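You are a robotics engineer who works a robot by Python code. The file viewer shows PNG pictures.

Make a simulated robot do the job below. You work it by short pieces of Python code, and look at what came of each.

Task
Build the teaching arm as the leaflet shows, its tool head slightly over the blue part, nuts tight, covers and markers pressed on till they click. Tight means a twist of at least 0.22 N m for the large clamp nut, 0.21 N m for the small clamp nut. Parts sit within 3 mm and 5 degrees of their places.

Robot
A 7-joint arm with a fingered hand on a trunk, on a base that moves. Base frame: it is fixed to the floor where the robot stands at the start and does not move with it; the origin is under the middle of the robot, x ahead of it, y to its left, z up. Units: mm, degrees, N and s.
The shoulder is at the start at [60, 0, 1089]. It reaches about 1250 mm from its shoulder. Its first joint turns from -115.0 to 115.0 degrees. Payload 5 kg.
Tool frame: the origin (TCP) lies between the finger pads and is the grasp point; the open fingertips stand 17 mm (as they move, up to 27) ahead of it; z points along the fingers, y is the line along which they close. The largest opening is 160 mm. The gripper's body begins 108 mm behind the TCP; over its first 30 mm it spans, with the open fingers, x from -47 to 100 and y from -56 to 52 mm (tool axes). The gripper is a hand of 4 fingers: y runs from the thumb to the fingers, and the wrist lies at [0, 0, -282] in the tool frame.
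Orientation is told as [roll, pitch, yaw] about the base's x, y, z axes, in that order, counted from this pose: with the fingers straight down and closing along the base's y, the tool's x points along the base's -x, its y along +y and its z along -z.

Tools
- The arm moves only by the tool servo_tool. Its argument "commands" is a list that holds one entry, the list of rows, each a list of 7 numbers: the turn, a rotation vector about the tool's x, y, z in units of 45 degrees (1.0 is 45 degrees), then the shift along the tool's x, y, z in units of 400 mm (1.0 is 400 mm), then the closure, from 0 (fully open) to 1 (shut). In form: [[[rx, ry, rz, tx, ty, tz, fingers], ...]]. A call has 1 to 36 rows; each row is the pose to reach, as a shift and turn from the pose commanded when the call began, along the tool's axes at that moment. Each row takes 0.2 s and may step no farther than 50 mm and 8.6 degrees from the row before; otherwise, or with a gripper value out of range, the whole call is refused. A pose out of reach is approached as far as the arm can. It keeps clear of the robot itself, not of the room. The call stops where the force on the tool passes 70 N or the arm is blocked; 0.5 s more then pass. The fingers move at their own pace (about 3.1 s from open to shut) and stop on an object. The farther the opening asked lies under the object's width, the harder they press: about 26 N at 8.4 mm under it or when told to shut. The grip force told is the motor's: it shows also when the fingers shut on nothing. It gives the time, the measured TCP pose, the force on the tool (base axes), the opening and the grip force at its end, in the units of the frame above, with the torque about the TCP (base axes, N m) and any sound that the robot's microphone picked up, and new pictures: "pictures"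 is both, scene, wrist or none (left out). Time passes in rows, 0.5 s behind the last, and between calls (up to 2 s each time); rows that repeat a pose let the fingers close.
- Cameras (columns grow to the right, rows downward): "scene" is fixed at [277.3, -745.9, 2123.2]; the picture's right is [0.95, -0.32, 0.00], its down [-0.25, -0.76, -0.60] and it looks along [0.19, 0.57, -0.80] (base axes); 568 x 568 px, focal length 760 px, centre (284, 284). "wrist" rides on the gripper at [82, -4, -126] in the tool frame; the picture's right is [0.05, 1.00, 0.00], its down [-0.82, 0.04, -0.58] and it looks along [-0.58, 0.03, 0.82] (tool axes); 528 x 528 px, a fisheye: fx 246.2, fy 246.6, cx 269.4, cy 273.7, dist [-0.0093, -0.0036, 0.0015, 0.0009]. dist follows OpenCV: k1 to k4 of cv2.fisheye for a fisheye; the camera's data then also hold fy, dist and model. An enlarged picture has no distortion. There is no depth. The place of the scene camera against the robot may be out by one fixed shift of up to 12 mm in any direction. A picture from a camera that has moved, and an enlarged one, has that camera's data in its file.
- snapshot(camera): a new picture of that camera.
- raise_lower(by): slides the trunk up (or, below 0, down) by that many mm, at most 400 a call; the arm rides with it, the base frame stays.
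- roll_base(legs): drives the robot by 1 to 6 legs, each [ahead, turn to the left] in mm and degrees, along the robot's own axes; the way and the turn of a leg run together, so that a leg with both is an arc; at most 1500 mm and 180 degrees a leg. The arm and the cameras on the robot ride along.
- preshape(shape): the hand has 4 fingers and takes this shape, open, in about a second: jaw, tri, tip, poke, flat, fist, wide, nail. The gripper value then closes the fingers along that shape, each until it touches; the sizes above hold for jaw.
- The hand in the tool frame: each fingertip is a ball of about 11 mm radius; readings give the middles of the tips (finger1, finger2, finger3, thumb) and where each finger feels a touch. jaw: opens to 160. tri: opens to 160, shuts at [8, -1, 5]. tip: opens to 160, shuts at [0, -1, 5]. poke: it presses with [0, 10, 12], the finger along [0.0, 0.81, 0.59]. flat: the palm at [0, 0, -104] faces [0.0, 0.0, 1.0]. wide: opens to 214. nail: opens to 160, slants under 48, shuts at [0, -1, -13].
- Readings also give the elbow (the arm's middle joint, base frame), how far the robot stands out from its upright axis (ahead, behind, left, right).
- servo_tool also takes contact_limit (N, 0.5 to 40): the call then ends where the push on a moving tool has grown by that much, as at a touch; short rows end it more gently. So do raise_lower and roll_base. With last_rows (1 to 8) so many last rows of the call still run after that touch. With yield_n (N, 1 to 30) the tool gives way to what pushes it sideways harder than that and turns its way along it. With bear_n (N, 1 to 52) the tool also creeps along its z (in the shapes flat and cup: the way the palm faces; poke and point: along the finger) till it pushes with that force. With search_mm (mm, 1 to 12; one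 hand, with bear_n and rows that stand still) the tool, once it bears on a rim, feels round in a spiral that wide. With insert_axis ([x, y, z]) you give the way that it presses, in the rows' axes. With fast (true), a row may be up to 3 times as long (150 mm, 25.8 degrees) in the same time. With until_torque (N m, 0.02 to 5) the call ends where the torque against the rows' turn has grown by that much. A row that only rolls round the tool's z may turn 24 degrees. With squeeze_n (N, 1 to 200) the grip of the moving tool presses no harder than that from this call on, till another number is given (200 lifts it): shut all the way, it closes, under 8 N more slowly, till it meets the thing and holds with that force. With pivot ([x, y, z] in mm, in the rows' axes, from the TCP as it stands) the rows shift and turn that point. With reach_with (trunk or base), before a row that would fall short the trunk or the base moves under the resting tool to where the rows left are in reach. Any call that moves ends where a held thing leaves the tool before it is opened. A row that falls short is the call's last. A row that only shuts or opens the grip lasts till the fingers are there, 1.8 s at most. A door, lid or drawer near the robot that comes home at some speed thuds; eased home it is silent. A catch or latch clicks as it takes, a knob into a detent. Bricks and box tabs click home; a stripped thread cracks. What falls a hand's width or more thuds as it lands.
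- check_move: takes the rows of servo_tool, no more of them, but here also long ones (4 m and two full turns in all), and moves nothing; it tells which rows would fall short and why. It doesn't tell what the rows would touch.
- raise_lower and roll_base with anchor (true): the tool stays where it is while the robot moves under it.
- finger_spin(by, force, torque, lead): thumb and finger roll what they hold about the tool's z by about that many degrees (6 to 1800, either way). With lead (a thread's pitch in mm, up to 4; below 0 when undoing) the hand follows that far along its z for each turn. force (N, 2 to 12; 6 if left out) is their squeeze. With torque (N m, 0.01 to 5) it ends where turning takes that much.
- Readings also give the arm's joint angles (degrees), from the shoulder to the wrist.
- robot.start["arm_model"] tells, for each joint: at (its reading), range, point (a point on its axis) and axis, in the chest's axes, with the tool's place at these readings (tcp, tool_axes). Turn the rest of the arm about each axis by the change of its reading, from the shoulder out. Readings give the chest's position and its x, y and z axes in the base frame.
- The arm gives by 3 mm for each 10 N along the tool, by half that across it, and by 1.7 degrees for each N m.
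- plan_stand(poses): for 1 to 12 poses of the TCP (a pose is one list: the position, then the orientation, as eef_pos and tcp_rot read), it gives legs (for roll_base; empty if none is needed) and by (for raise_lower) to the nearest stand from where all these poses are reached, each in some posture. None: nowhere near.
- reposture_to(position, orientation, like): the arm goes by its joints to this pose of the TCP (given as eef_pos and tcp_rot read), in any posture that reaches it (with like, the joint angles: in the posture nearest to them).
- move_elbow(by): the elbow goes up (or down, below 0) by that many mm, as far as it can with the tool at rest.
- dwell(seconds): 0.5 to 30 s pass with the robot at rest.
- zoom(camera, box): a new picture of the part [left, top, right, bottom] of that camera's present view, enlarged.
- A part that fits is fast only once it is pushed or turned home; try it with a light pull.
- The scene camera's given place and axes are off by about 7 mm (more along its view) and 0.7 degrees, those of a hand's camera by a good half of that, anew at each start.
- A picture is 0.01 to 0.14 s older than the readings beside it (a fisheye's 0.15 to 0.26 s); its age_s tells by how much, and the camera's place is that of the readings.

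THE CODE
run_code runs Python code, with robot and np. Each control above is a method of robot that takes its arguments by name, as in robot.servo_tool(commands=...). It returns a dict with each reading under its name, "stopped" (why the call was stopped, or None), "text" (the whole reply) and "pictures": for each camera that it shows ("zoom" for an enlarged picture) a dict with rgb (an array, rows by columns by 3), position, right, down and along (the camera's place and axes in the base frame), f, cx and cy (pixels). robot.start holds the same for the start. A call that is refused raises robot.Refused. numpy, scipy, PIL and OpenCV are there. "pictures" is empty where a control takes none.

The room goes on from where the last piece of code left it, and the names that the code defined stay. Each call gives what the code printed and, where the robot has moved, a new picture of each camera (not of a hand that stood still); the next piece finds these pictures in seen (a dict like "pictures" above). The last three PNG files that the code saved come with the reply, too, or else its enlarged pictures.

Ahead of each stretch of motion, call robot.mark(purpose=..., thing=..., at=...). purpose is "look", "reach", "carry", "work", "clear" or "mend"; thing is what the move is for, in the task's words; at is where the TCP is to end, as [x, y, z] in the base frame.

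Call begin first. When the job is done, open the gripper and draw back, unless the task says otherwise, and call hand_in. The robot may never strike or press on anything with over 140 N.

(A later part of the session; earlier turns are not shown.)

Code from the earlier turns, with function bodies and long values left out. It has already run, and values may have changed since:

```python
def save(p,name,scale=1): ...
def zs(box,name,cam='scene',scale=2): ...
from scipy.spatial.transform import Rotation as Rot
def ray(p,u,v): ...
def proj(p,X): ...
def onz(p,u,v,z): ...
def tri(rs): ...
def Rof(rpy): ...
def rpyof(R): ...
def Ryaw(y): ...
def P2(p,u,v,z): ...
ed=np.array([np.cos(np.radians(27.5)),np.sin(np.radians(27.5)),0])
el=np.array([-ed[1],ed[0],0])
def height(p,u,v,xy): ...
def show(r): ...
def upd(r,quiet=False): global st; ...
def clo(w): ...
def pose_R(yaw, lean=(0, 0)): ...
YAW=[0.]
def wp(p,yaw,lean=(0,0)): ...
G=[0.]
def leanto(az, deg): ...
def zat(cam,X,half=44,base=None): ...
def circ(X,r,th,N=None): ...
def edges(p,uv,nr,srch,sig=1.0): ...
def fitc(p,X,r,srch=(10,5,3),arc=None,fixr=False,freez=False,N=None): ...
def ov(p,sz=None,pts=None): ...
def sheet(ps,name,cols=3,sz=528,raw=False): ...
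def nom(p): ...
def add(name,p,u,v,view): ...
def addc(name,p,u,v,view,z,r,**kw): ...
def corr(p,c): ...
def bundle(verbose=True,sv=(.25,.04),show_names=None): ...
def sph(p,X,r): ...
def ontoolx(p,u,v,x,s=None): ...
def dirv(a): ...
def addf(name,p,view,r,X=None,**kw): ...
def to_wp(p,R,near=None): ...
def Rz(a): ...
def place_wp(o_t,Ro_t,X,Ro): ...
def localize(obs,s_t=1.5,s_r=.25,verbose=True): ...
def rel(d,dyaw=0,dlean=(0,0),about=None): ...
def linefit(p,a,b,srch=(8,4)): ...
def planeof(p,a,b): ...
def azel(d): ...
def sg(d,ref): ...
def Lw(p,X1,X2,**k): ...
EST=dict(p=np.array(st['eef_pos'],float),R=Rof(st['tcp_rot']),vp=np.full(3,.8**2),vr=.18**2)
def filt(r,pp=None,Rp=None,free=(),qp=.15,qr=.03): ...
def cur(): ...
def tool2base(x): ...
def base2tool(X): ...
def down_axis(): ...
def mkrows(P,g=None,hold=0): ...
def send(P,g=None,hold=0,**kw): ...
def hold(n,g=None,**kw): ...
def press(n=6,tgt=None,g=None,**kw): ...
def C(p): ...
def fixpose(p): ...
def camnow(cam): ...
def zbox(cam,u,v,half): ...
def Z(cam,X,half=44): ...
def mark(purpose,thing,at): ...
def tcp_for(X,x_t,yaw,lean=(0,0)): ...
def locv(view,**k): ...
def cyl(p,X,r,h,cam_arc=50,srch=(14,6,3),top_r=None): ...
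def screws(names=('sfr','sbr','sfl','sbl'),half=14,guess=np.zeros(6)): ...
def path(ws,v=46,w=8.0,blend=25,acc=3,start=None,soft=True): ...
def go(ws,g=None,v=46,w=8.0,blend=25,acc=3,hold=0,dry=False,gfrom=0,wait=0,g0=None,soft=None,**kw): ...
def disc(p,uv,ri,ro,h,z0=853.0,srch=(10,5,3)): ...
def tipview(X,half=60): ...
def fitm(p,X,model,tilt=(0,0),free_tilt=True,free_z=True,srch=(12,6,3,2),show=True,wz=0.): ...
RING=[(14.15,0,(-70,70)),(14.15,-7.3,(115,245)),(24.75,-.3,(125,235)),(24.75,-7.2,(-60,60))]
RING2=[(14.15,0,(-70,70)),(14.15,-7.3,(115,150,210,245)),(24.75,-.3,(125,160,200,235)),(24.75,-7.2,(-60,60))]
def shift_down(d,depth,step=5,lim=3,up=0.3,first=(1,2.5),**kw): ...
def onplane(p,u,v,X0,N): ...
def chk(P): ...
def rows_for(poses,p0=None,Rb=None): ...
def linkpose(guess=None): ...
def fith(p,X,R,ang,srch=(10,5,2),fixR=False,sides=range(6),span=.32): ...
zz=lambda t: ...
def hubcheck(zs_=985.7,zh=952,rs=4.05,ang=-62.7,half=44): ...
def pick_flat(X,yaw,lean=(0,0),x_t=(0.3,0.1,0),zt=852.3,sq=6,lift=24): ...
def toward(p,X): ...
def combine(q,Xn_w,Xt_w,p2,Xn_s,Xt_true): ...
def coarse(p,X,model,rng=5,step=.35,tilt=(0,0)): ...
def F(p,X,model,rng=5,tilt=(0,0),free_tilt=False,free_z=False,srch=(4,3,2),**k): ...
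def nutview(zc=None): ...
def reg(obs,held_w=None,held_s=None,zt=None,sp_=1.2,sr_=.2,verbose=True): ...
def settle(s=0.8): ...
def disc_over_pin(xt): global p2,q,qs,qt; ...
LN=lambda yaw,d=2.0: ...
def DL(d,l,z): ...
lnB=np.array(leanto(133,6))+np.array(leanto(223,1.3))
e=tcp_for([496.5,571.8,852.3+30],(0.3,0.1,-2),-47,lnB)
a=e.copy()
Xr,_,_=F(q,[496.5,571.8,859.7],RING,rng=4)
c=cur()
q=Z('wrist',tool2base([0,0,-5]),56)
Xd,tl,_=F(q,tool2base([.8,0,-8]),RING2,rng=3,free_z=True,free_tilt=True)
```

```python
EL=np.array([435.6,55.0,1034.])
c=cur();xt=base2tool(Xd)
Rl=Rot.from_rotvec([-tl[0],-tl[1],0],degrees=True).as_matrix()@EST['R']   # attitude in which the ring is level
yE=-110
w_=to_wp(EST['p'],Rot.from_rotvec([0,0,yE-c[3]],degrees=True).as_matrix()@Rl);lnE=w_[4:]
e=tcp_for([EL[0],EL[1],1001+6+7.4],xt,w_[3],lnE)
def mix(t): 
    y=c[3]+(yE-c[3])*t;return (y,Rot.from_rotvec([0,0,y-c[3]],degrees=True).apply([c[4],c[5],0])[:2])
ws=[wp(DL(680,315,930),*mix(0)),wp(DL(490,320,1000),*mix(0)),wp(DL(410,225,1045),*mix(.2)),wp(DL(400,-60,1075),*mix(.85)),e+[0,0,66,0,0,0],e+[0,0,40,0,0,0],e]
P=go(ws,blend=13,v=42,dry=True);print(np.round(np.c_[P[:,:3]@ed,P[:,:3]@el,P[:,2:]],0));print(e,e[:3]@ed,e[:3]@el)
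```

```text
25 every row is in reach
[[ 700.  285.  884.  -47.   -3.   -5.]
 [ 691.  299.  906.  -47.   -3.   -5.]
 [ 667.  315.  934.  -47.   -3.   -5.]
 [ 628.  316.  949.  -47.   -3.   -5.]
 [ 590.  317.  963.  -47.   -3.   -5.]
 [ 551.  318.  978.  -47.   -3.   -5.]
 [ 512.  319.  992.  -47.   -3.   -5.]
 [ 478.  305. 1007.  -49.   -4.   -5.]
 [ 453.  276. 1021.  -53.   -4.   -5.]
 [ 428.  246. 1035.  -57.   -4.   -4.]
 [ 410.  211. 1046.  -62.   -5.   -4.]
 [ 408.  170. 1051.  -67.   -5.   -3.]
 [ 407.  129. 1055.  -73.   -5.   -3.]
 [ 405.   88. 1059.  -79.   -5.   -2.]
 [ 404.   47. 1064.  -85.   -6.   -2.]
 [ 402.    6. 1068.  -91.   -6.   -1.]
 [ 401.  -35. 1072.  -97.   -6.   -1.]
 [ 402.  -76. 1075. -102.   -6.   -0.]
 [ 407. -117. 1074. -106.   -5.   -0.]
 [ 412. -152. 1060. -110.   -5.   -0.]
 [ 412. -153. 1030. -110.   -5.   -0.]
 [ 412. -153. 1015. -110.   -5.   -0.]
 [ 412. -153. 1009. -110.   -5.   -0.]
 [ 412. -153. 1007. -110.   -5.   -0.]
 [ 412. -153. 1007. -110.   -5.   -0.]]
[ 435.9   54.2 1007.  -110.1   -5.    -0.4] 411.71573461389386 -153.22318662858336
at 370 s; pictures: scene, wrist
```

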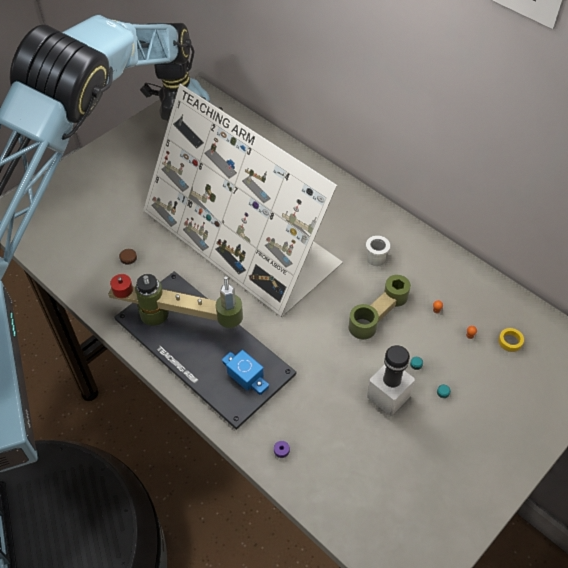

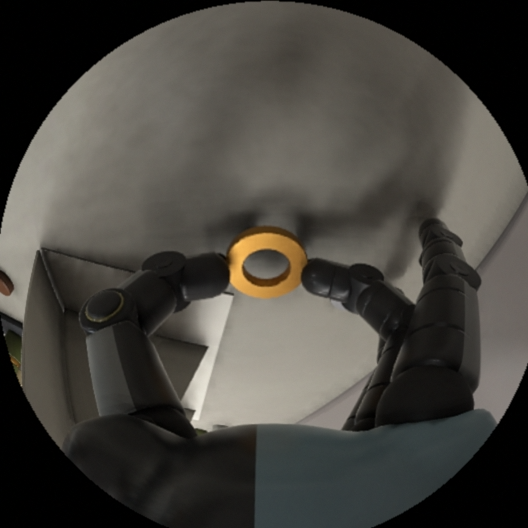

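```python
se=Z('scene',[435.6,55,1012],18)
S2=F(se,EL,[(3.1,0,(0,360))],rng=3);print(fitc(se,S2[0],3.1,srch=(4,2)))
print(fith(se,[435.6,55,999.5],13.7,-62.7,sides=[0,1,2,3,4,5]))
sheet([se],'z2.png',1,sz=700)
def two(ws,tail,v=42,blend=13,v2=18,slow=(26,13)):
    """fast path that eases into a slower straight last stretch"""
    A=path(ws,v=v,blend=blend,soft=False);W=np.array([cur()]+list(ws))
    Pf=path(ws,v=v,blend=blend,soft=True)[:-3]
    B=path(tail,v=v2,acc=1.5,blend=3,start=ws[-1],soft=True)
    return np.vstack([Pf,[ws[-1]],B])
P=two(ws[:-3]+[e+[-1,2,66,0,0,0],e+[0,0,52,0,0,0]],[e]);print(np.round(np.c_[P[:,:3]@ed,P[:,:3]@el,P[:,2:]],0)[-14:],len(P))
r=send(P)
if not r['stopped']:
    settle(.9)
    q=Z('wrist',tool2base([0,0,-8]),64);p2=Z('scene',[435.6,55,1012],22)
    Xd_w,tl,_=F(q,tool2base(xt),[(14.15,0,(-70,70)),(24.75,-.3,(125,160,200,235)),(24.75,-7.2,(-60,60))],rng=2,free_z=True,free_tilt=True)
    sheet([q,p2],'z1.png',2,sz=700)
```

```text
fit [ 435.59   54.83 1034.  ] tilt [0. 0.] q 0.9 tool [-352.33 -394.42 -133.69]
(array([ 435.6,   54.8, 1034. ]), np.float64(3.0023268547688167), np.float64(1.0))
  hex [435.41  54.42  13.52 -63.09] z 999.5 q 0.94
(array([435.4,  54.4, 999.5]), np.float64(13.519841519471948), np.float64(-63.09022733146513))
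[[ 404.   55. 1063.  -84.   -5.   -2.]
 [ 403.   14. 1067.  -90.   -6.   -1.]
 [ 401.  -26. 1071.  -96.   -6.   -1.]
 [ 401.  -67. 1075. -101.   -6.   -0.]
 [ 406. -107. 1074. -105.   -6.   -0.]
 [ 410. -136. 1072. -108.   -5.   -0.]
 [ 411. -149. 1065. -110.   -5.   -0.]
 [ 412. -153. 1059. -110.   -5.   -0.]
 [ 412. -153. 1048. -110.   -5.   -0.]
 [ 412. -153. 1031. -110.   -5.   -0.]
 [ 412. -153. 1014. -110.   -5.   -0.]
 [ 412. -153. 1009. -110.   -5.   -0.]
 [ 412. -153. 1007. -110.   -5.   -0.]
 [ 412. -153. 1007. -110.   -5.   -0.]] 28
t 371.3 pos [408.0, 568.9, 949.0] rot [1.8, -6.0, -47.1] F [-1.3, -0.3, 0.4] T [0.01, -0.09, 0.03] w 23.6 gf 0.0 stopped stopped in row 6: the held thing left the tool; the commanded pose is now the measured one
    fingertips: [[29.1, 123.5, -15.2], [0.2, 19.8, -12.8], [-29.8, 123.5, -13.6], [0.5, -25.3, -13.5]]
    joint angles: [-37.7, 38.9, 21.3, 88.1, -23.5, 56.8, 25.2]
    joints allow a turn about the tool's z of: [200.0, -220.0]
    stopped in row 6: the held thing left the tool; the commanded pose is now the measured one
   est [408.33 569.26 949.  ] innov [-0.43 -0.47 -1.19] [ 0.32 -0.37  0.03]
at 371 s; pictures: scene, wrist, z2.png
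```

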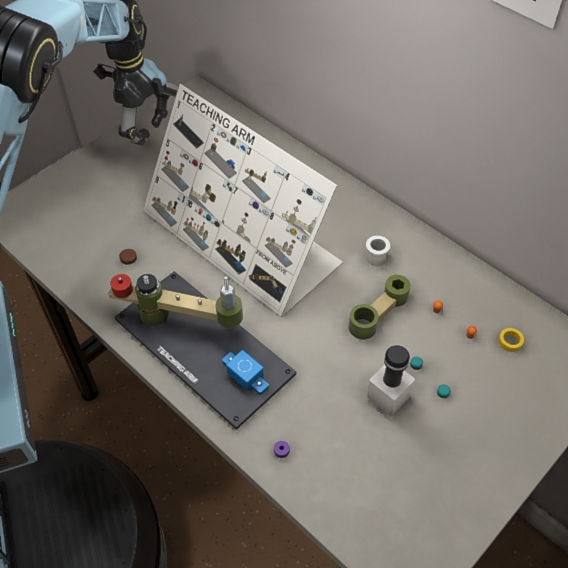

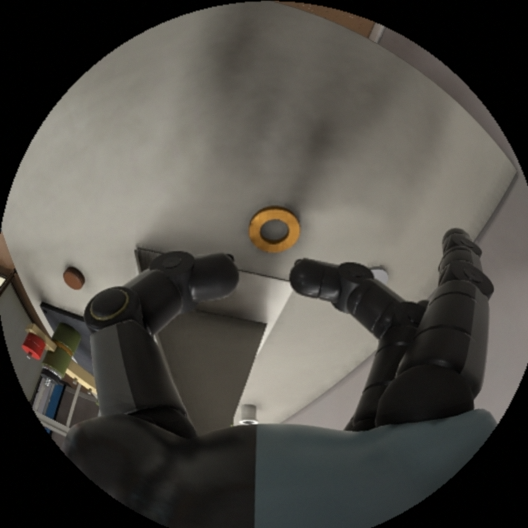

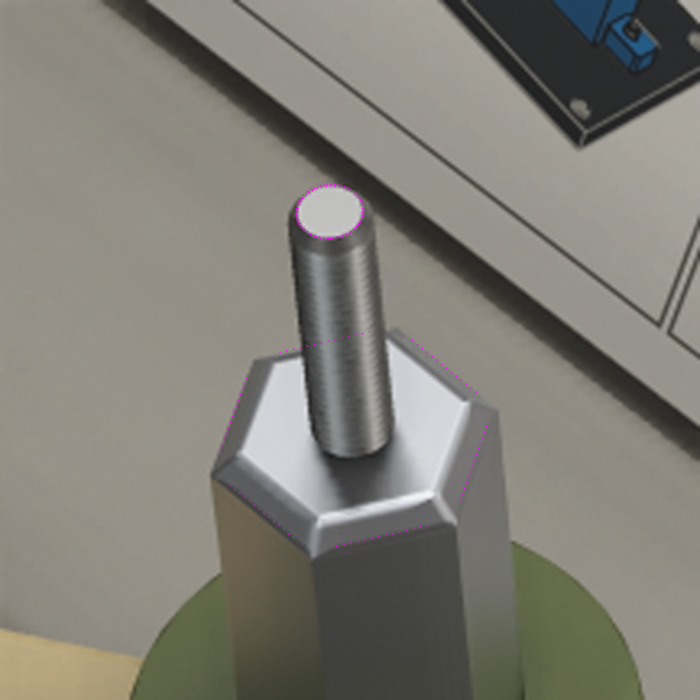

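```python
print(r['text'])
bw=C(fixpose(seen['wrist']))
X0=onz(bw,274,230,859.7);print(X0)
q=Z('wrist',X0,36)
Xr,_,_=F(q,X0,RING,rng=8);print(Xr@ed,Xr@el)
qw=Z('wrist',[579,597,857],30)
sheet([q,qw],'z1.png',2)
```

```text
t: 371.3
eef_pos: [408.0, 568.9, 949.0]
tcp_rot: [1.8, -6.0, -47.1]
ft_force: [-1.3, -0.3, 0.4]
ft_torque: [0.01, -0.09, 0.03]
grip_width: 23.6
grasp_force: 0.0
shape: nail
fingertips: [[29.1, 123.5, -15.2], [0.2, 19.8, -12.8], [-29.8, 123.5, -13.6], [0.5, -25.3, -13.5]]
joint angles: [-37.7, 38.9, 21.3, 88.1, -23.5, 56.8, 25.2]
elbow: [195.5, 224.2, 1452.3]
joints allow a turn about the tool's z of: [200.0, -220.0]
trunk travel left (down, up): [-444.0, 546.0]
robot x, y, heading: [-127.0, -0.2, 0.6]
stands out: [666.0, 310.0, 690.0, 350.0]
chest position: [-129.4, 0.9, 1088.7]
chest axes: [[1.0, 0.0054, 0.001], [-0.0054, 1.0, 0.0], [-0.001, 0.0, 1.0]]
stopped in row 6: the held thing left the tool; the commanded pose is now the measured one
[435.7 552.9 859.7]
  fit [438.25 554.53 859.7 ] tilt [0. 0.] q 0.76 tool [-21.68   9.64  92.32]
644.7916728730276 289.5138566014346
at 372 s; pictures: z1.png
```

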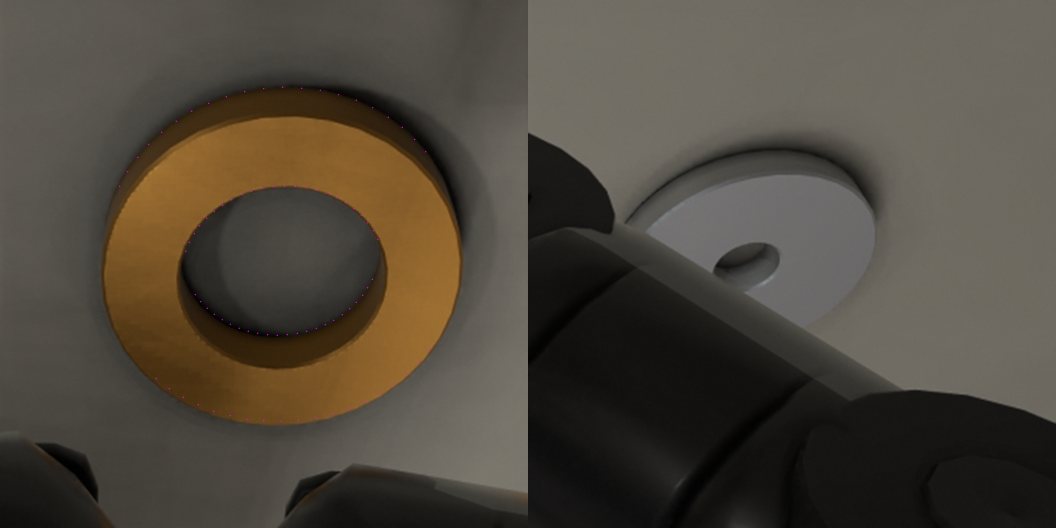

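```python
lnB=np.array(leanto(125,2.5))
mark('mend','orange ring',[Xr[0],Xr[1],853])
e=tcp_for([Xr[0],Xr[1],852.3+32],(0.3,0.0,0),-50,lnB)
a=e.copy();a[:3]+=np.array([-5,4,20])
r=go([a,e],g=clo(58),v=18,acc=2,blend=8);settle(.6)
q=Z('wrist',Xr,46)
Xr,tl,_=F(q,Xr,RING,rng=5,free_tilt=True)
sw=C(zbox('scene',150,70,50))
sheet([q,sw],'z1.png',2)
```

```text
t 374.1 pos [440.2, 553.3, 882.8] rot [0.1, -2.7, -50.0] F [-0.7, 0.2, 0.6] T [-0.02, -0.01, 0.01] w 58.1 gf 0.2 stopped None
    fingertips: [[29.1, 123.5, -15.2], [-0.3, 40.3, -3.7], [-29.8, 123.5, -13.6], [-0.1, -40.9, -7.0]]
    joint angles: [-34.4, 44.5, 20.8, 87.0, -21.5, 52.7, 23.3]
    joints allow a turn about the tool's z of: [200.0, -220.0]
   est [438.84 554.08 883.54] innov [ 1.75 -1.   -1.51] [ 0.04 -0.38  0.01]
   est [439.11 553.92 883.31] innov [ 1.36 -0.78 -0.64] [ 0.04 -0.31  0.01]
  fit [437.94 553.7  859.7 ] tilt [-1.17 -0.02] q 0.98 tool [ 1.63 -0.99 23.56]
at 375 s; pictures: scene, wrist, z1.png
```

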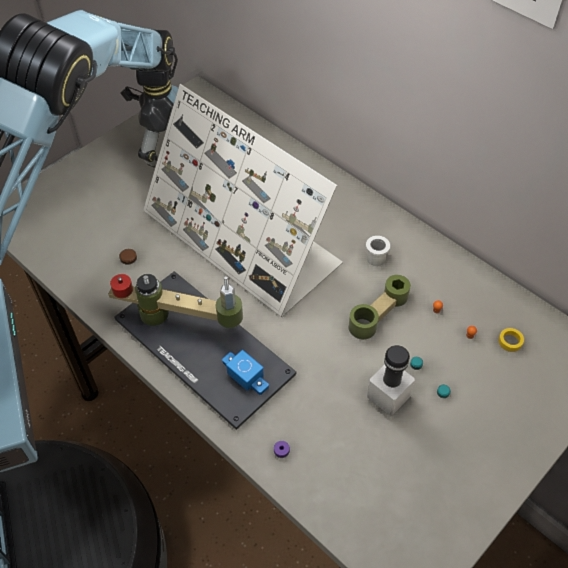

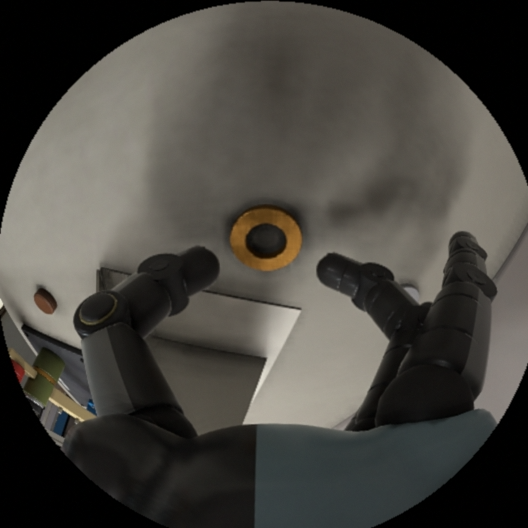

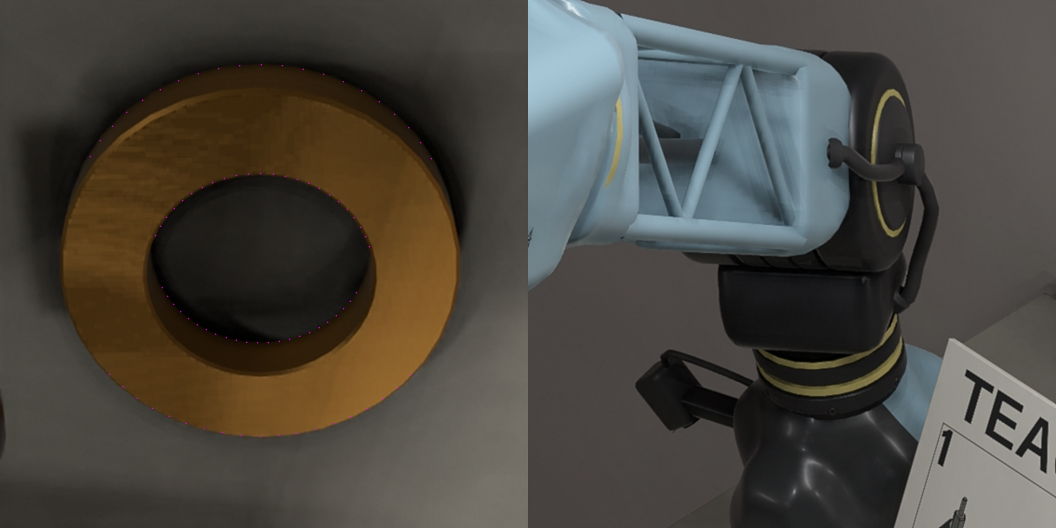

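```python
e=tcp_for([Xr[0],Xr[1],852.3+8],(0.3,-0.3,0),-50,lnB)
r=go([e,e-[0,0,11,0,0,0]],g=clo(54.5),v=4,acc=1,blend=0,contact_limit=3)
p0=EST['p'].copy();R0_=EST['R'].copy()
if r['stopped']:
    r=send([cur()]*2,[G[0],1],bear_n=3,squeeze_n=6)
q=Z('wrist',tool2base([0,0,-5]),56)
Xd,tl,_=F(q,tool2base([.8,0,-7]),RING2,rng=3,free_z=True,free_tilt=True)
sheet([q],'z1.png',1)
```

```text
t 377.0 pos [440.2, 552.8, 855.6] rot [0.0, -2.7, -50.0] F [-0.4, 0.0, 3.0] T [-0.03, 0.03, -0.01] w 54.5 gf 0.2 stopped stopped in row 9: the force on the tool changed by as much as was asked; the commanded pose now lies on the row's line, as far along as the tool got
    fingertips: [[30.2, 124.6, -14.4], [-0.4, 38.0, -5.7], [-30.1, 124.7, -15.1], [0.7, -39.9, -8.2]]
    touch: [-, -, -, [8.0, -34.5, 4.6]]
    joint angles: [-34.9, 46.3, 20.0, 87.4, -22.0, 50.5, 23.7]
    joints allow a turn about the tool's z of: [200.0, -220.0]
    stopped in row 9: the force on the tool changed by as much as was asked; the commanded pose now lies on the row's line, as far along as the tool got
   est [438.72 553.49 855.6 ] innov [ 1.83 -0.86  0.01] [-0.02 -0.3   0.01]
t 379.8 pos [440.7, 554.0, 855.5] rot [1.4, -2.5, -49.9] F [2.5, 2.6, 4.1] T [0.42, -0.47, 0.01] w 43.0 gf 6.2 stopped None
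    mean force: [0.84, 0.86, 1.92]
    fingertips: [[30.1, 107.6, -1.8], [0.1, 29.4, -11.8], [-29.8, 104.2, 0.1], [1.0, -36.1, -14.5]]
    touch: [[31.6, 108.2, 6.9], [-1.3, 22.6, -2.2], [-29.8, 103.0, 8.3], [1.9, -27.0, -0.5]]
    joint angles: [-35.0, 45.8, 19.7, 88.3, -22.5, 48.9, 24.1]
    joints allow a turn about the tool's z of: [200.0, -220.0]
   !! far from the commanded pose
   est [440.7 554.  855.5] innov [ 1.98  0.51 -0.1 ] [ 1.04 -1.19  0.17]
  fit [438.7  553.74 861.88] tilt [ 0.49 -0.52] q 1.0 tool [ 0.81 -1.55 -6.46]
at 380 s; pictures: scene, wrist, z1.png
```

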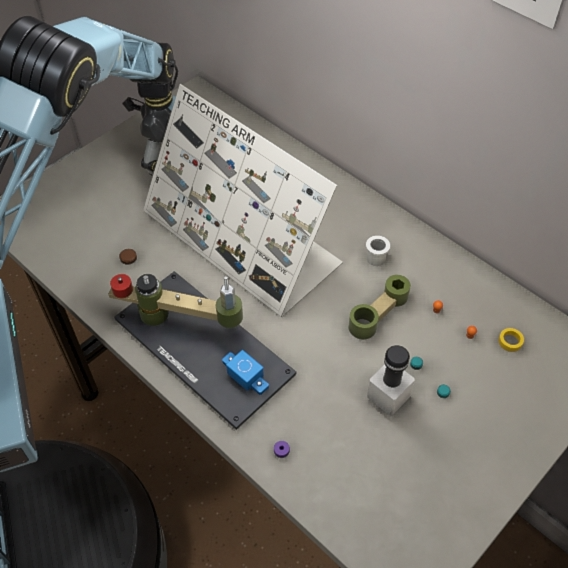

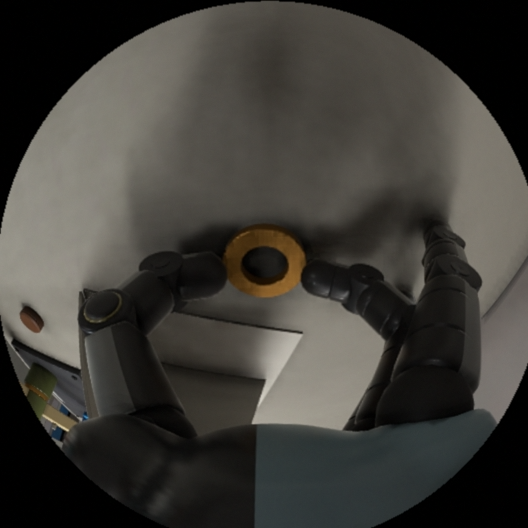

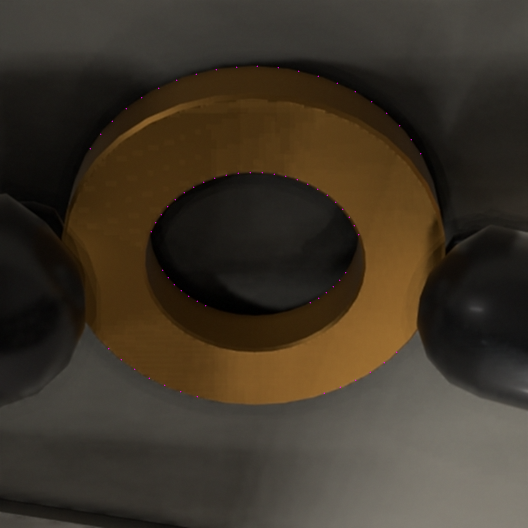

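```python
r=hold(3,1.0,bear_n=7)
q=Z('wrist',tool2base([0,0,-5]),56)
Xd,tl,_=F(q,tool2base([.8,0,-7]),RING2,rng=3,free_z=True,free_tilt=True)
sheet([q],'z1.png',1)
```

```text
t 380.6 pos [440.8, 554.3, 855.1] rot [1.8, -2.6, -50.0] F [2.5, 2.1, 6.7] T [0.49, -0.6, 0.01] w 42.9 gf 5.4 stopped None
    mean force: [2.81, 1.93, 5.8]
    fingertips: [[30.1, 107.6, -1.8], [0.1, 29.4, -11.8], [-29.0, 102.2, 0.8], [1.0, -36.1, -14.5]]
    touch: [[30.5, 108.0, 7.1], [-0.8, 22.3, -2.0], [-29.7, 101.9, 9.1], [1.3, -27.2, -2.3]]
    joint angles: [-35.0, 45.7, 19.6, 88.5, -22.6, 48.4, 24.4]
    joints allow a turn about the tool's z of: [200.0, -220.0]
   est [440.75 554.15 855.1 ] innov [ 0.1  0.3 -0.4] [ 0.18 -0.37 -0.08]
  fit [438.72 553.88 861.47] tilt [ 0.6 -0.7] q 1.0 tool [ 0.81 -1.55 -6.46]
at 381 s; pictures: scene, wrist, z1.png
```

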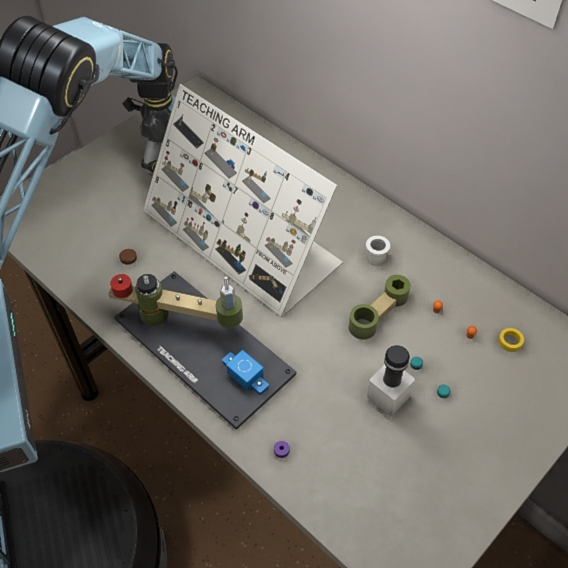

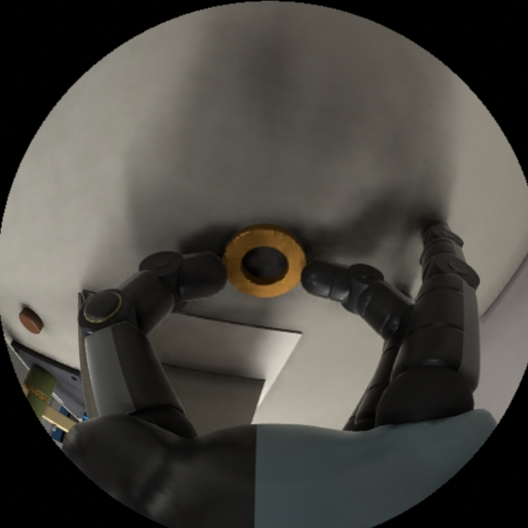

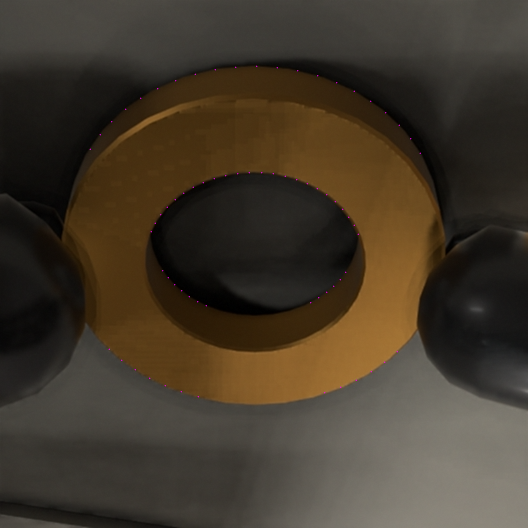

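```python
EST.update(p=np.array([p0[0]+.6,p0[1],853.6]),R=R0_,vp=np.full(3,1.5));YAW[0]=-50
c=cur();mark('carry','orange ring',[435.6,55,950])
r=send([c+[0,0,z,0,0,0] for z in (3,7,13,20,24,24)])
q=Z('wrist',tool2base([0,0,-5]),56)
Xd,tl,_=F(q,tool2base([.8,-1,-6.5]),RING2,rng=3,free_z=True,free_tilt=True)
r=robot.dwell(seconds=1.5);show(r)
q=Z('wrist',tool2base([0,0,-5]),56)
Xd,tl,_=F(q,tool2base([.8,-1,-6.5]),RING2,rng=3,free_z=True,free_tilt=True)
sheet([q],'z1.png',1)
```

```text
t 382.2 pos [440.2, 552.7, 875.8] rot [0.2, -2.6, -49.9] F [0.8, 0.0, -0.5] T [0.02, -0.03, 0.0] w 42.2 gf 6.0 stopped None
    fingertips: [[29.8, 96.8, 2.8], [0.4, 29.1, -10.6], [-29.9, 93.6, 4.5], [0.1, -34.9, -13.7]]
    touch: [-, [-1.0, 22.5, -0.8], -, [2.2, -26.5, -2.2]]
    joint angles: [-34.6, 44.8, 20.3, 87.3, -21.5, 51.9, 23.2]
    joints allow a turn about the tool's z of: [200.0, -220.0]
   est [439.94 552.93 876.33] innov [ 0.88 -0.79 -1.8 ] [ 0.19 -0.34  0.11]
  fit [438.06 552.99 882.7 ] tilt [-0.81  1.45] q 0.99 tool [ 0.97 -1.41 -6.41]
t 383.7 pos [440.3, 552.8, 876.0] rot [0.2, -2.6, -49.9] F [0.3, -0.9, -1.4] T [-0.04, 0.0, 0.03] w 42.2 gf 6.5 stopped None
    mean force: [-0.15, 0.01, -0.7]
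    fingertips: [[30.0, 95.9, 4.5], [0.4, 29.1, -10.6], [-29.9, 93.6, 4.5], [0.1, -34.9, -13.7]]
    touch: [-, [-0.5, 22.9, -1.0], -, [1.9, -26.6, -2.1]]
    joint angles: [-34.6, 44.8, 20.3, 87.3, -21.5, 51.9, 23.2]
  fit [438.06 552.99 882.7 ] tilt [-0.8   1.45] q 1.0 tool [ 0.97 -1.41 -6.42]
at 384 s; pictures: scene, wrist, z1.png
```

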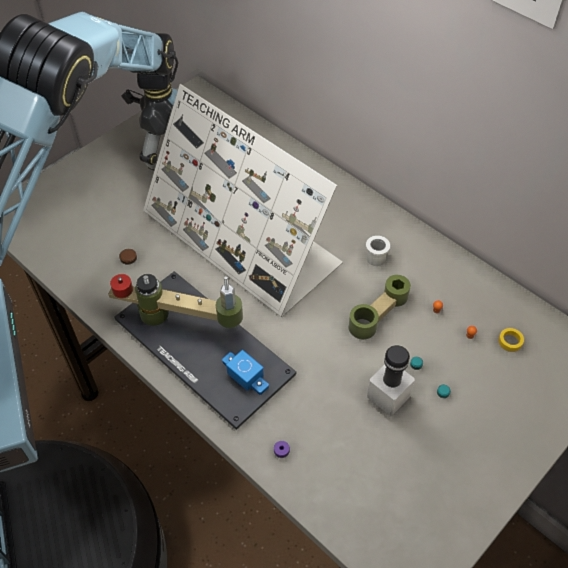

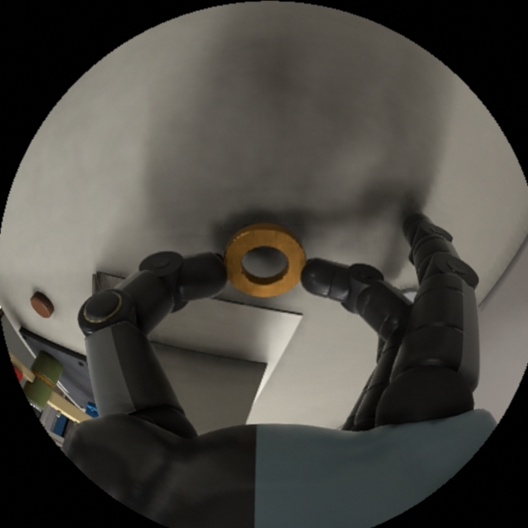

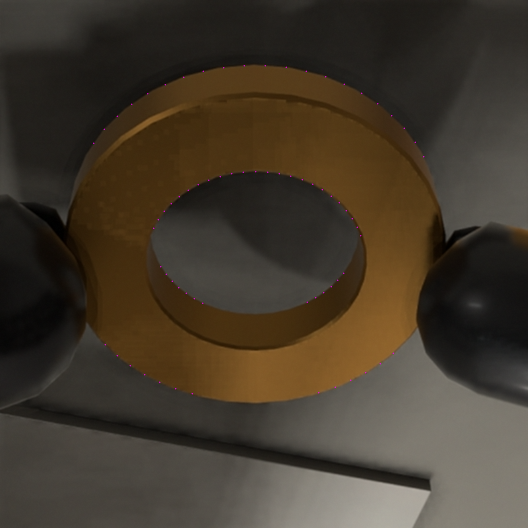

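```python
c=cur();xt=base2tool(Xd)
Rl=Rot.from_rotvec([-tl[0],-tl[1],0],degrees=True).as_matrix()@EST['R']
yE=-110
w_=to_wp(EST['p'],Rot.from_rotvec([0,0,yE-c[3]],degrees=True).as_matrix()@Rl);lnE=w_[4:]
EL=np.array([435.5,54.8,1034.])
e=tcp_for([EL[0],EL[1],1001+6+7.4],xt,w_[3],lnE)
ws=[wp(DL(590,310,905),*mix(0)),wp(DL(460,310,960),*mix(0)),wp(DL(400,200,1020),*mix(.25)),wp(DL(400,-60,1072),*mix(.85)),e+[-1,2,64,0,0,0],e+[0,0,52,0,0,0]]
A=path(ws,v=38,blend=20,acc=6,soft=True)[:-3]
P=np.vstack([A,[ws[-1]],path([e],v=18,acc=1.5,start=ws[-1])[:-1]]);P[-1]=e
print(np.round(np.c_[P[:,:3]@ed,P[:,:3]@el,P[:,2:]],0),len(P))
r=send(P)
if not r['stopped']:
    settle(.9)
    q=Z('wrist',tool2base([0,0,-8]),64);p2=Z('scene',[435.6,55,1012],22)
    Xd_w,tl,_=F(q,tool2base(xt),[(14.15,0,(-70,70)),(24.75,-.3,(125,160,200,235)),(24.75,-7.2,(-60,60))],rng=2,free_z=True,free_tilt=True)
    sheet([q,p2],'z1.png',2,sz=700)
```

```text
[[ 640.  289.  879.  -50.   -2.   -2.]
 [ 630.  294.  884.  -50.   -2.   -2.]
 [ 614.  300.  892.  -50.   -2.   -2.]
 [ 593.  306.  903.  -50.   -2.   -2.]
 [ 565.  310.  915.  -50.   -2.   -2.]
 [ 531.  310.  930.  -50.   -2.   -2.]
 [ 497.  310.  944.  -50.   -2.   -2.]
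 [ 464.  304.  960.  -51.   -2.   -2.]
 [ 443.  279.  977.  -54.   -2.   -1.]
 [ 427.  249.  993.  -58.   -2.   -1.]
 [ 411.  220. 1009.  -62.   -2.   -1.]
 [ 401.  187. 1022.  -67.   -2.   -1.]
 [ 400.  151. 1030.  -72.   -2.   -1.]
 [ 400.  114. 1037.  -77.   -2.   -1.]
 [ 400.   78. 1044.  -82.   -2.   -0.]
 [ 400.   41. 1052.  -87.   -2.   -0.]
 [ 400.    5. 1059.  -92.   -2.    0.]
 [ 400.  -31. 1066.  -97.   -2.    0.]
 [ 402.  -68. 1071. -102.   -3.    0.]
 [ 406. -105. 1072. -105.   -3.    0.]
 [ 409. -134. 1070. -108.   -3.   -0.]
 [ 411. -148. 1064. -110.   -3.   -0.]
 [ 412. -155. 1060. -110.   -3.   -0.]
 [ 412. -155. 1049. -110.   -3.   -0.]
 [ 412. -155. 1032. -110.   -3.   -0.]
 [ 412. -155. 1015. -110.   -3.   -0.]
 [ 412. -155. 1010. -110.   -3.   -0.]
 [ 412. -155. 1008. -110.   -3.   -0.]] 28
t 389.6 pos [435.4, 53.0, 1007.4] rot [1.8, -2.7, -110.3] F [0.4, 0.0, -1.0] T [-0.02, 0.02, -0.03] w 42.0 gf 5.9 stopped None
    fingertips: [[30.0, 95.9, 4.5], [0.4, 29.1, -10.6], [-29.9, 93.6, 4.5], [0.1, -34.9, -13.7]]
    touch: [-, [-1.1, 23.4, -1.4], -, [2.4, -26.8, -2.2]]
    joint angles: [-6.4, 11.0, 1.1, 121.8, -4.8, 47.0, 31.4]
    joints allow a turn about the tool's z of: [150.0, -210.0]
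   est [ 435.72   53.01 1007.59] innov [-1.15 -0.05 -0.68] [ 0.08 -0.27 -0.21]
   est [ 435.58   52.96 1007.42] innov [-0.32 -0.11 -0.39] [-0.08 -0.22 -0.12]
  fit [ 434.26   54.77 1013.53] tilt [-0.36 -0.53] q 0.94 tool [ 0.94 -1.68 -6.21]
at 391 s; pictures: scene, wrist, z1.png
```

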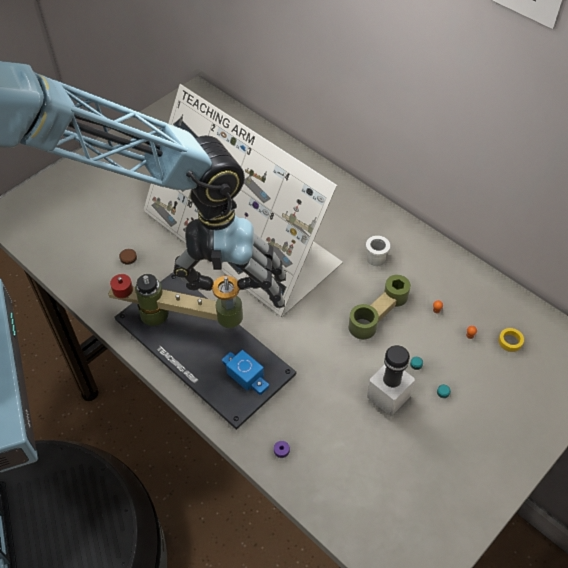

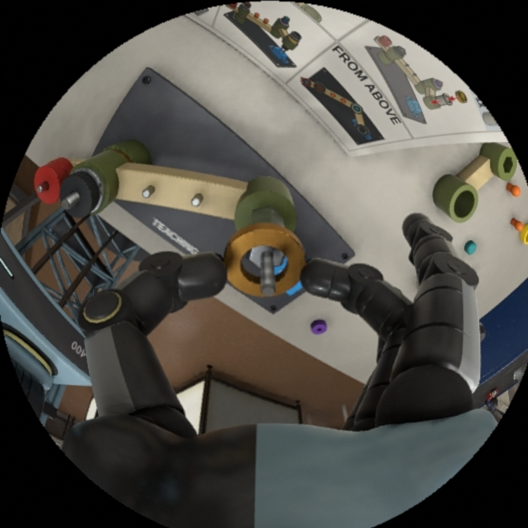

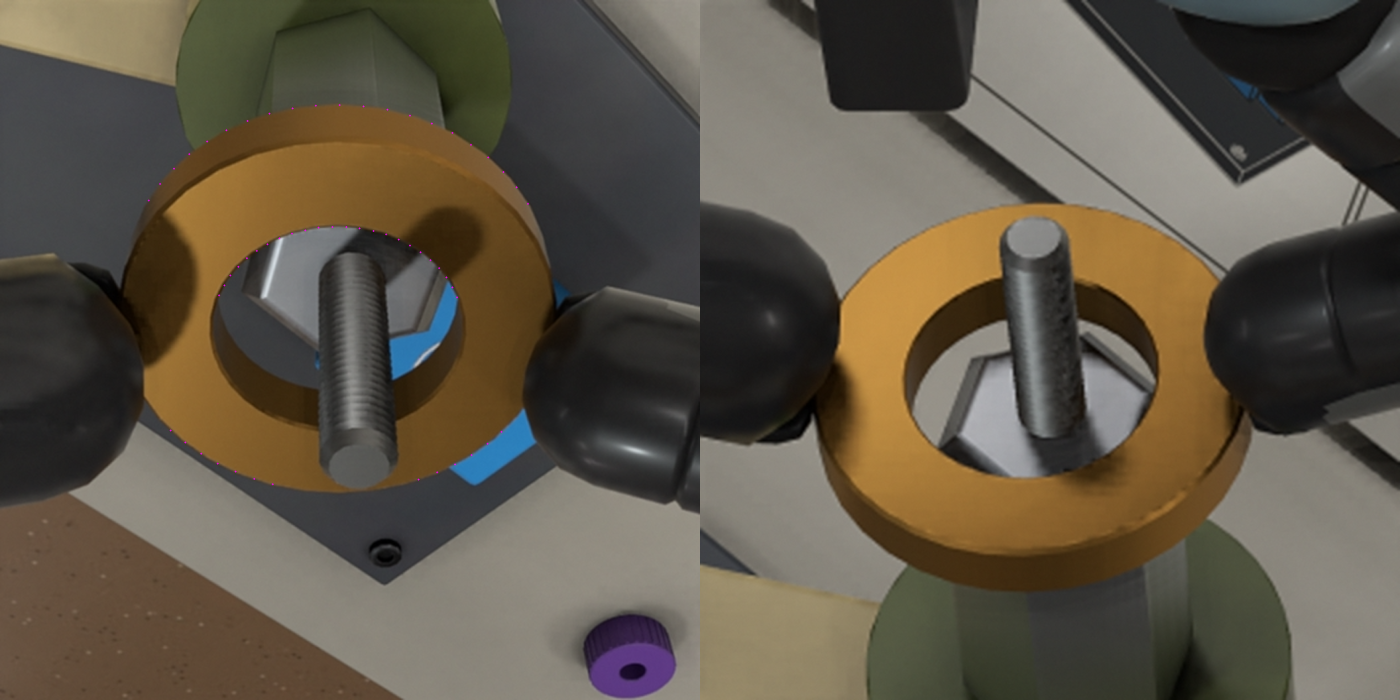

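```python
Xd_s,_,_=F(p2,Xd_w,[(14.15,0,(-70,70)),(14.15,0,(110,150,210,250)),(24.75,-7.2,(-60,60)),(24.75,-.3,(130,160,200,230))],rng=4)
qs=Z('wrist',EL,16)
Sw=F(qs,EL,[(3.05,0,(0,360))],rng=3)[0]
qh=Z('wrist',[435.5,54.8,951.5],30)
Hw=F(qh,[435.5,54.8,951.5],[(24.9,0,(-100,100))],rng=3)[0]
sh=Z('scene',[435.5,54.8,945],22)
Hs=F(sh,[435.5,54.8,951.5],[(24.9,0,(-100,100))],rng=3)[0]
Ss=F(p2,EL,[(3.05,0,(0,360))],rng=2)[0]
print('stud tri',tri([toward(qs,Sw),toward(p2,Ss)]),'hub tri',tri([toward(qh,Hw),toward(sh,Hs)]))
x=reg([(qs,Sw,Ss,.15),(qh,Hw,Hs,.3)],(q,Xd_w),(p2,Xd_s))
sheet([qs,qh,sh,p2],'z1.png',2)
```

```text
fit [ 432.83   51.23 1013.53] tilt [0. 0.] q 0.94 tool [-2.87 -1.8  -6.03]
  fit [ 435.54   52.62 1034.  ] tilt [0. 0.] q 0.94 tool [ -1.63   0.88 -26.52]
  fit [436.12  54.2  951.5 ] tilt [0. 0.] q 0.59 tool [ 4.08 -1.62 55.77]
  fit [435.49  54.53 951.5 ] tilt [0. 0.] q 0.96 tool [ 4.17 -2.32 55.74]
  fit [ 435.59   54.77 1034.  ] tilt [0. 0.] q 1.0 tool [  0.4    0.2  -26.64]
stud tri (array([ 435.6,   53.8, 1035.2]), [0.2, 0.2]) hub tri (array([435.8,  54.3, 951.6]), [0.3, 0.3])
  pose corr [-0.73 -0.44 -2.69 -0.17  0.1   0.  ] held [ 433.36   53.8  1010.06] +- [0.13 0.16 0.22] chi2 8.8
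  res [0.7 1.1 0.1 0.2]
at 391 s; pictures: z1.png
```

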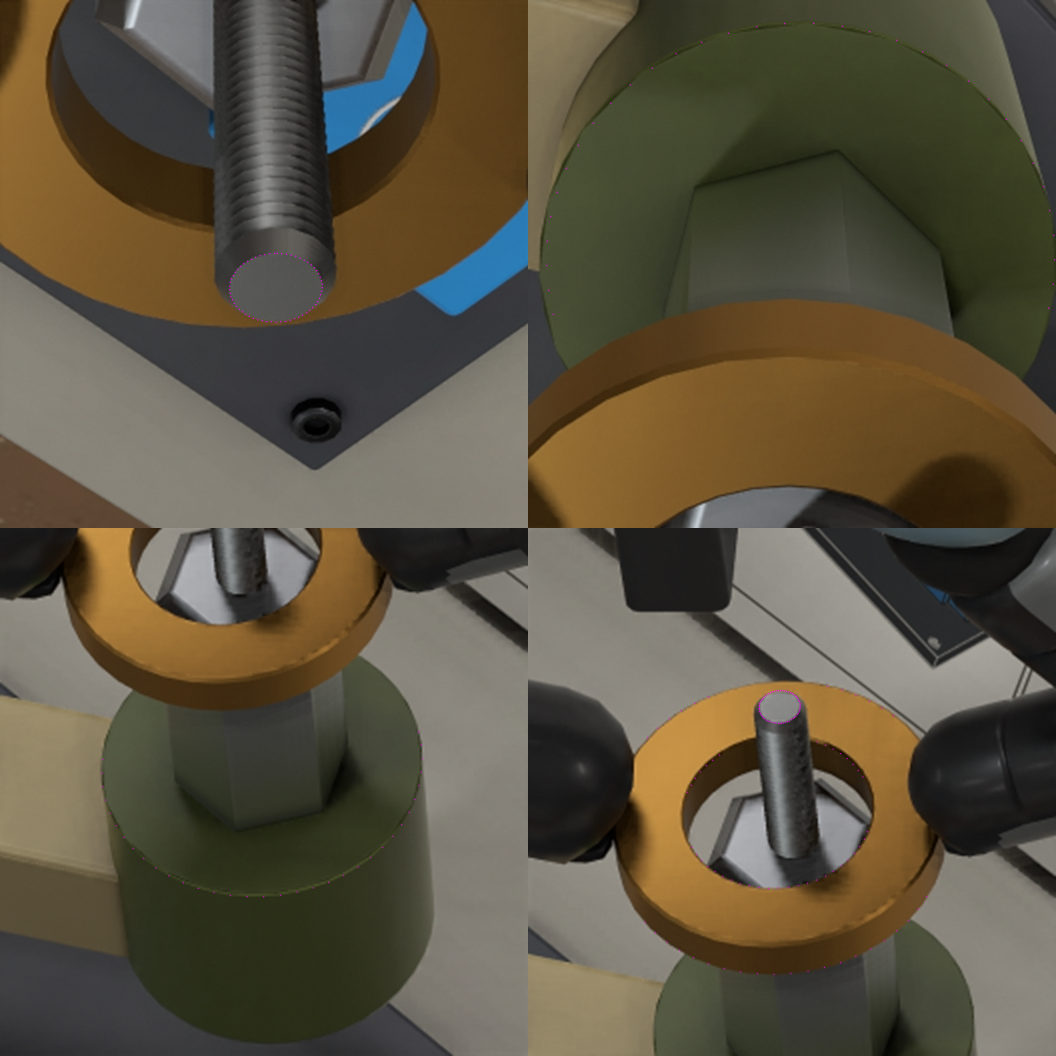

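```python
r=shift_down([2.15,0.9],56,step=5,lim=2.5,up=0.8,first=(1,2,3,5))
print(cur())
q=Z('wrist',tool2base([0,0,-8]),64);p2=Z('scene',tool2base([0,0,-8]),26)
```

```text
t 394.4 pos [438.6, 52.9, 955.2] rot [1.7, -2.7, -110.4] F [-0.1, -0.8, -0.5] T [0.02, -0.02, -0.01] w 42.8 gf 6.1 stopped stopped in row 17: the force on the tool changed by as much as was asked; the commanded pose now lies on the row's line, as far along as the tool got
    fingertips: [[30.0, 95.9, 4.5], [0.0, 28.4, -12.4], [-29.9, 93.6, 4.5], [0.1, -37.4, -14.5]]
    touch: [-, [-0.8, 22.4, -1.6], -, [1.8, -27.3, -2.1]]
    joint angles: [-6.8, 15.4, 0.9, 123.9, -5.4, 40.6, 32.4]
    joints allow a turn about the tool's z of: [210.0, -260.0]
    stopped in row 17: the force on the tool changed by as much as was asked; the commanded pose now lies on the row's line, as far along as the tool got
   est [438.01  53.55 955.2 ] innov [ 0.87 -0.96  0.01] [ 0.11  0.   -0.19]
[ 438.    53.6  955.2 -110.2   -3.2   -0.7]
at 395 s; pictures: scene, wrist, 545_zoom.png, 546_zoom.png
```

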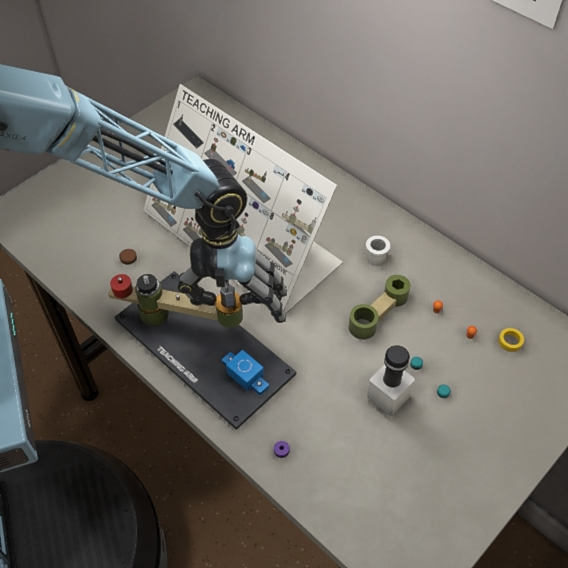

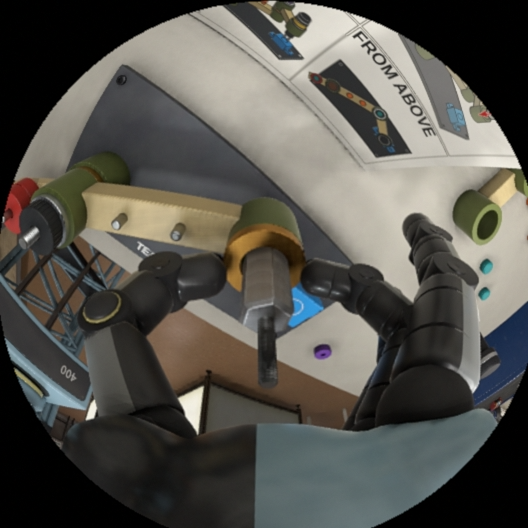

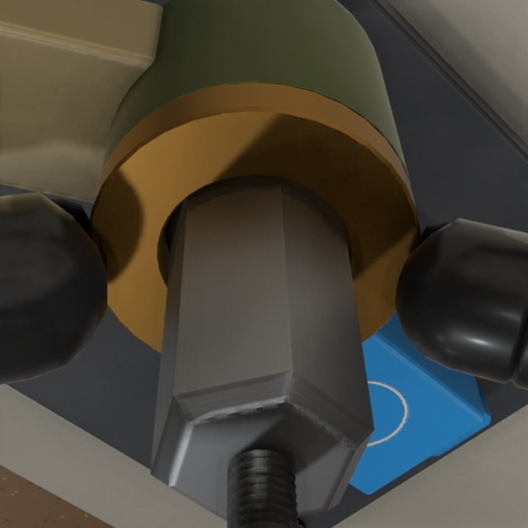

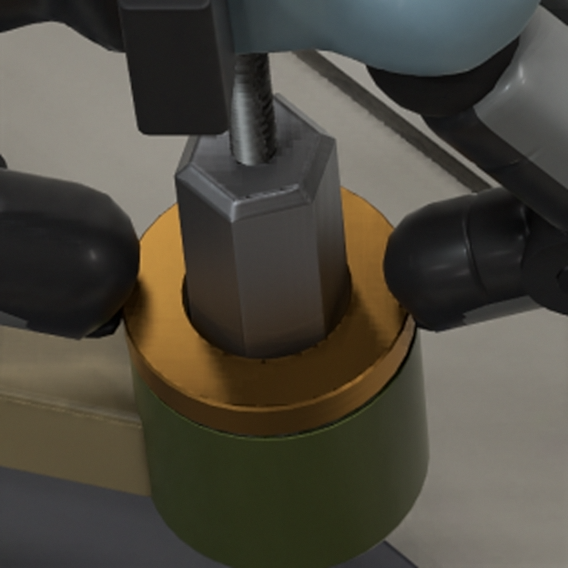

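```python
sf=C(zbox('scene',380,306,42))
wf=C(zbox('wrist',488,200,40))
sa=Z('scene',[777.6,31.4,885],20);sb=Z('scene',[690,-20,885],20)
Ha=F(sa,[777.6,31.4,893.9],[(24.8,0,(-70,70)),(24.9,-.2,(110,250))],rng=3)[0]
hx=fith(sa,Ha,14.4,0) 
Hb=F(sb,onz(sf,172,356,893.9),[(24.8,0,(-70,70)),(24.9,-.2,(110,250))],rng=6)[0]
sheet([sf,wf,sa,sb],'z1.png',2,sz=640)
```

```text
fit [777.27  31.54 893.9 ] tilt [0. 0.] q 0.96 tool [ 99.67 324.04  66.35]
  hex [777.25  31.47  13.88  -2.79] z 893.9 q 1.0
  fit [686.71 -12.53 893.9 ] tilt [0. 0.] q 0.42 tool [ 27.06 254.26  67.77]
at 395 s; pictures: z1.png
```

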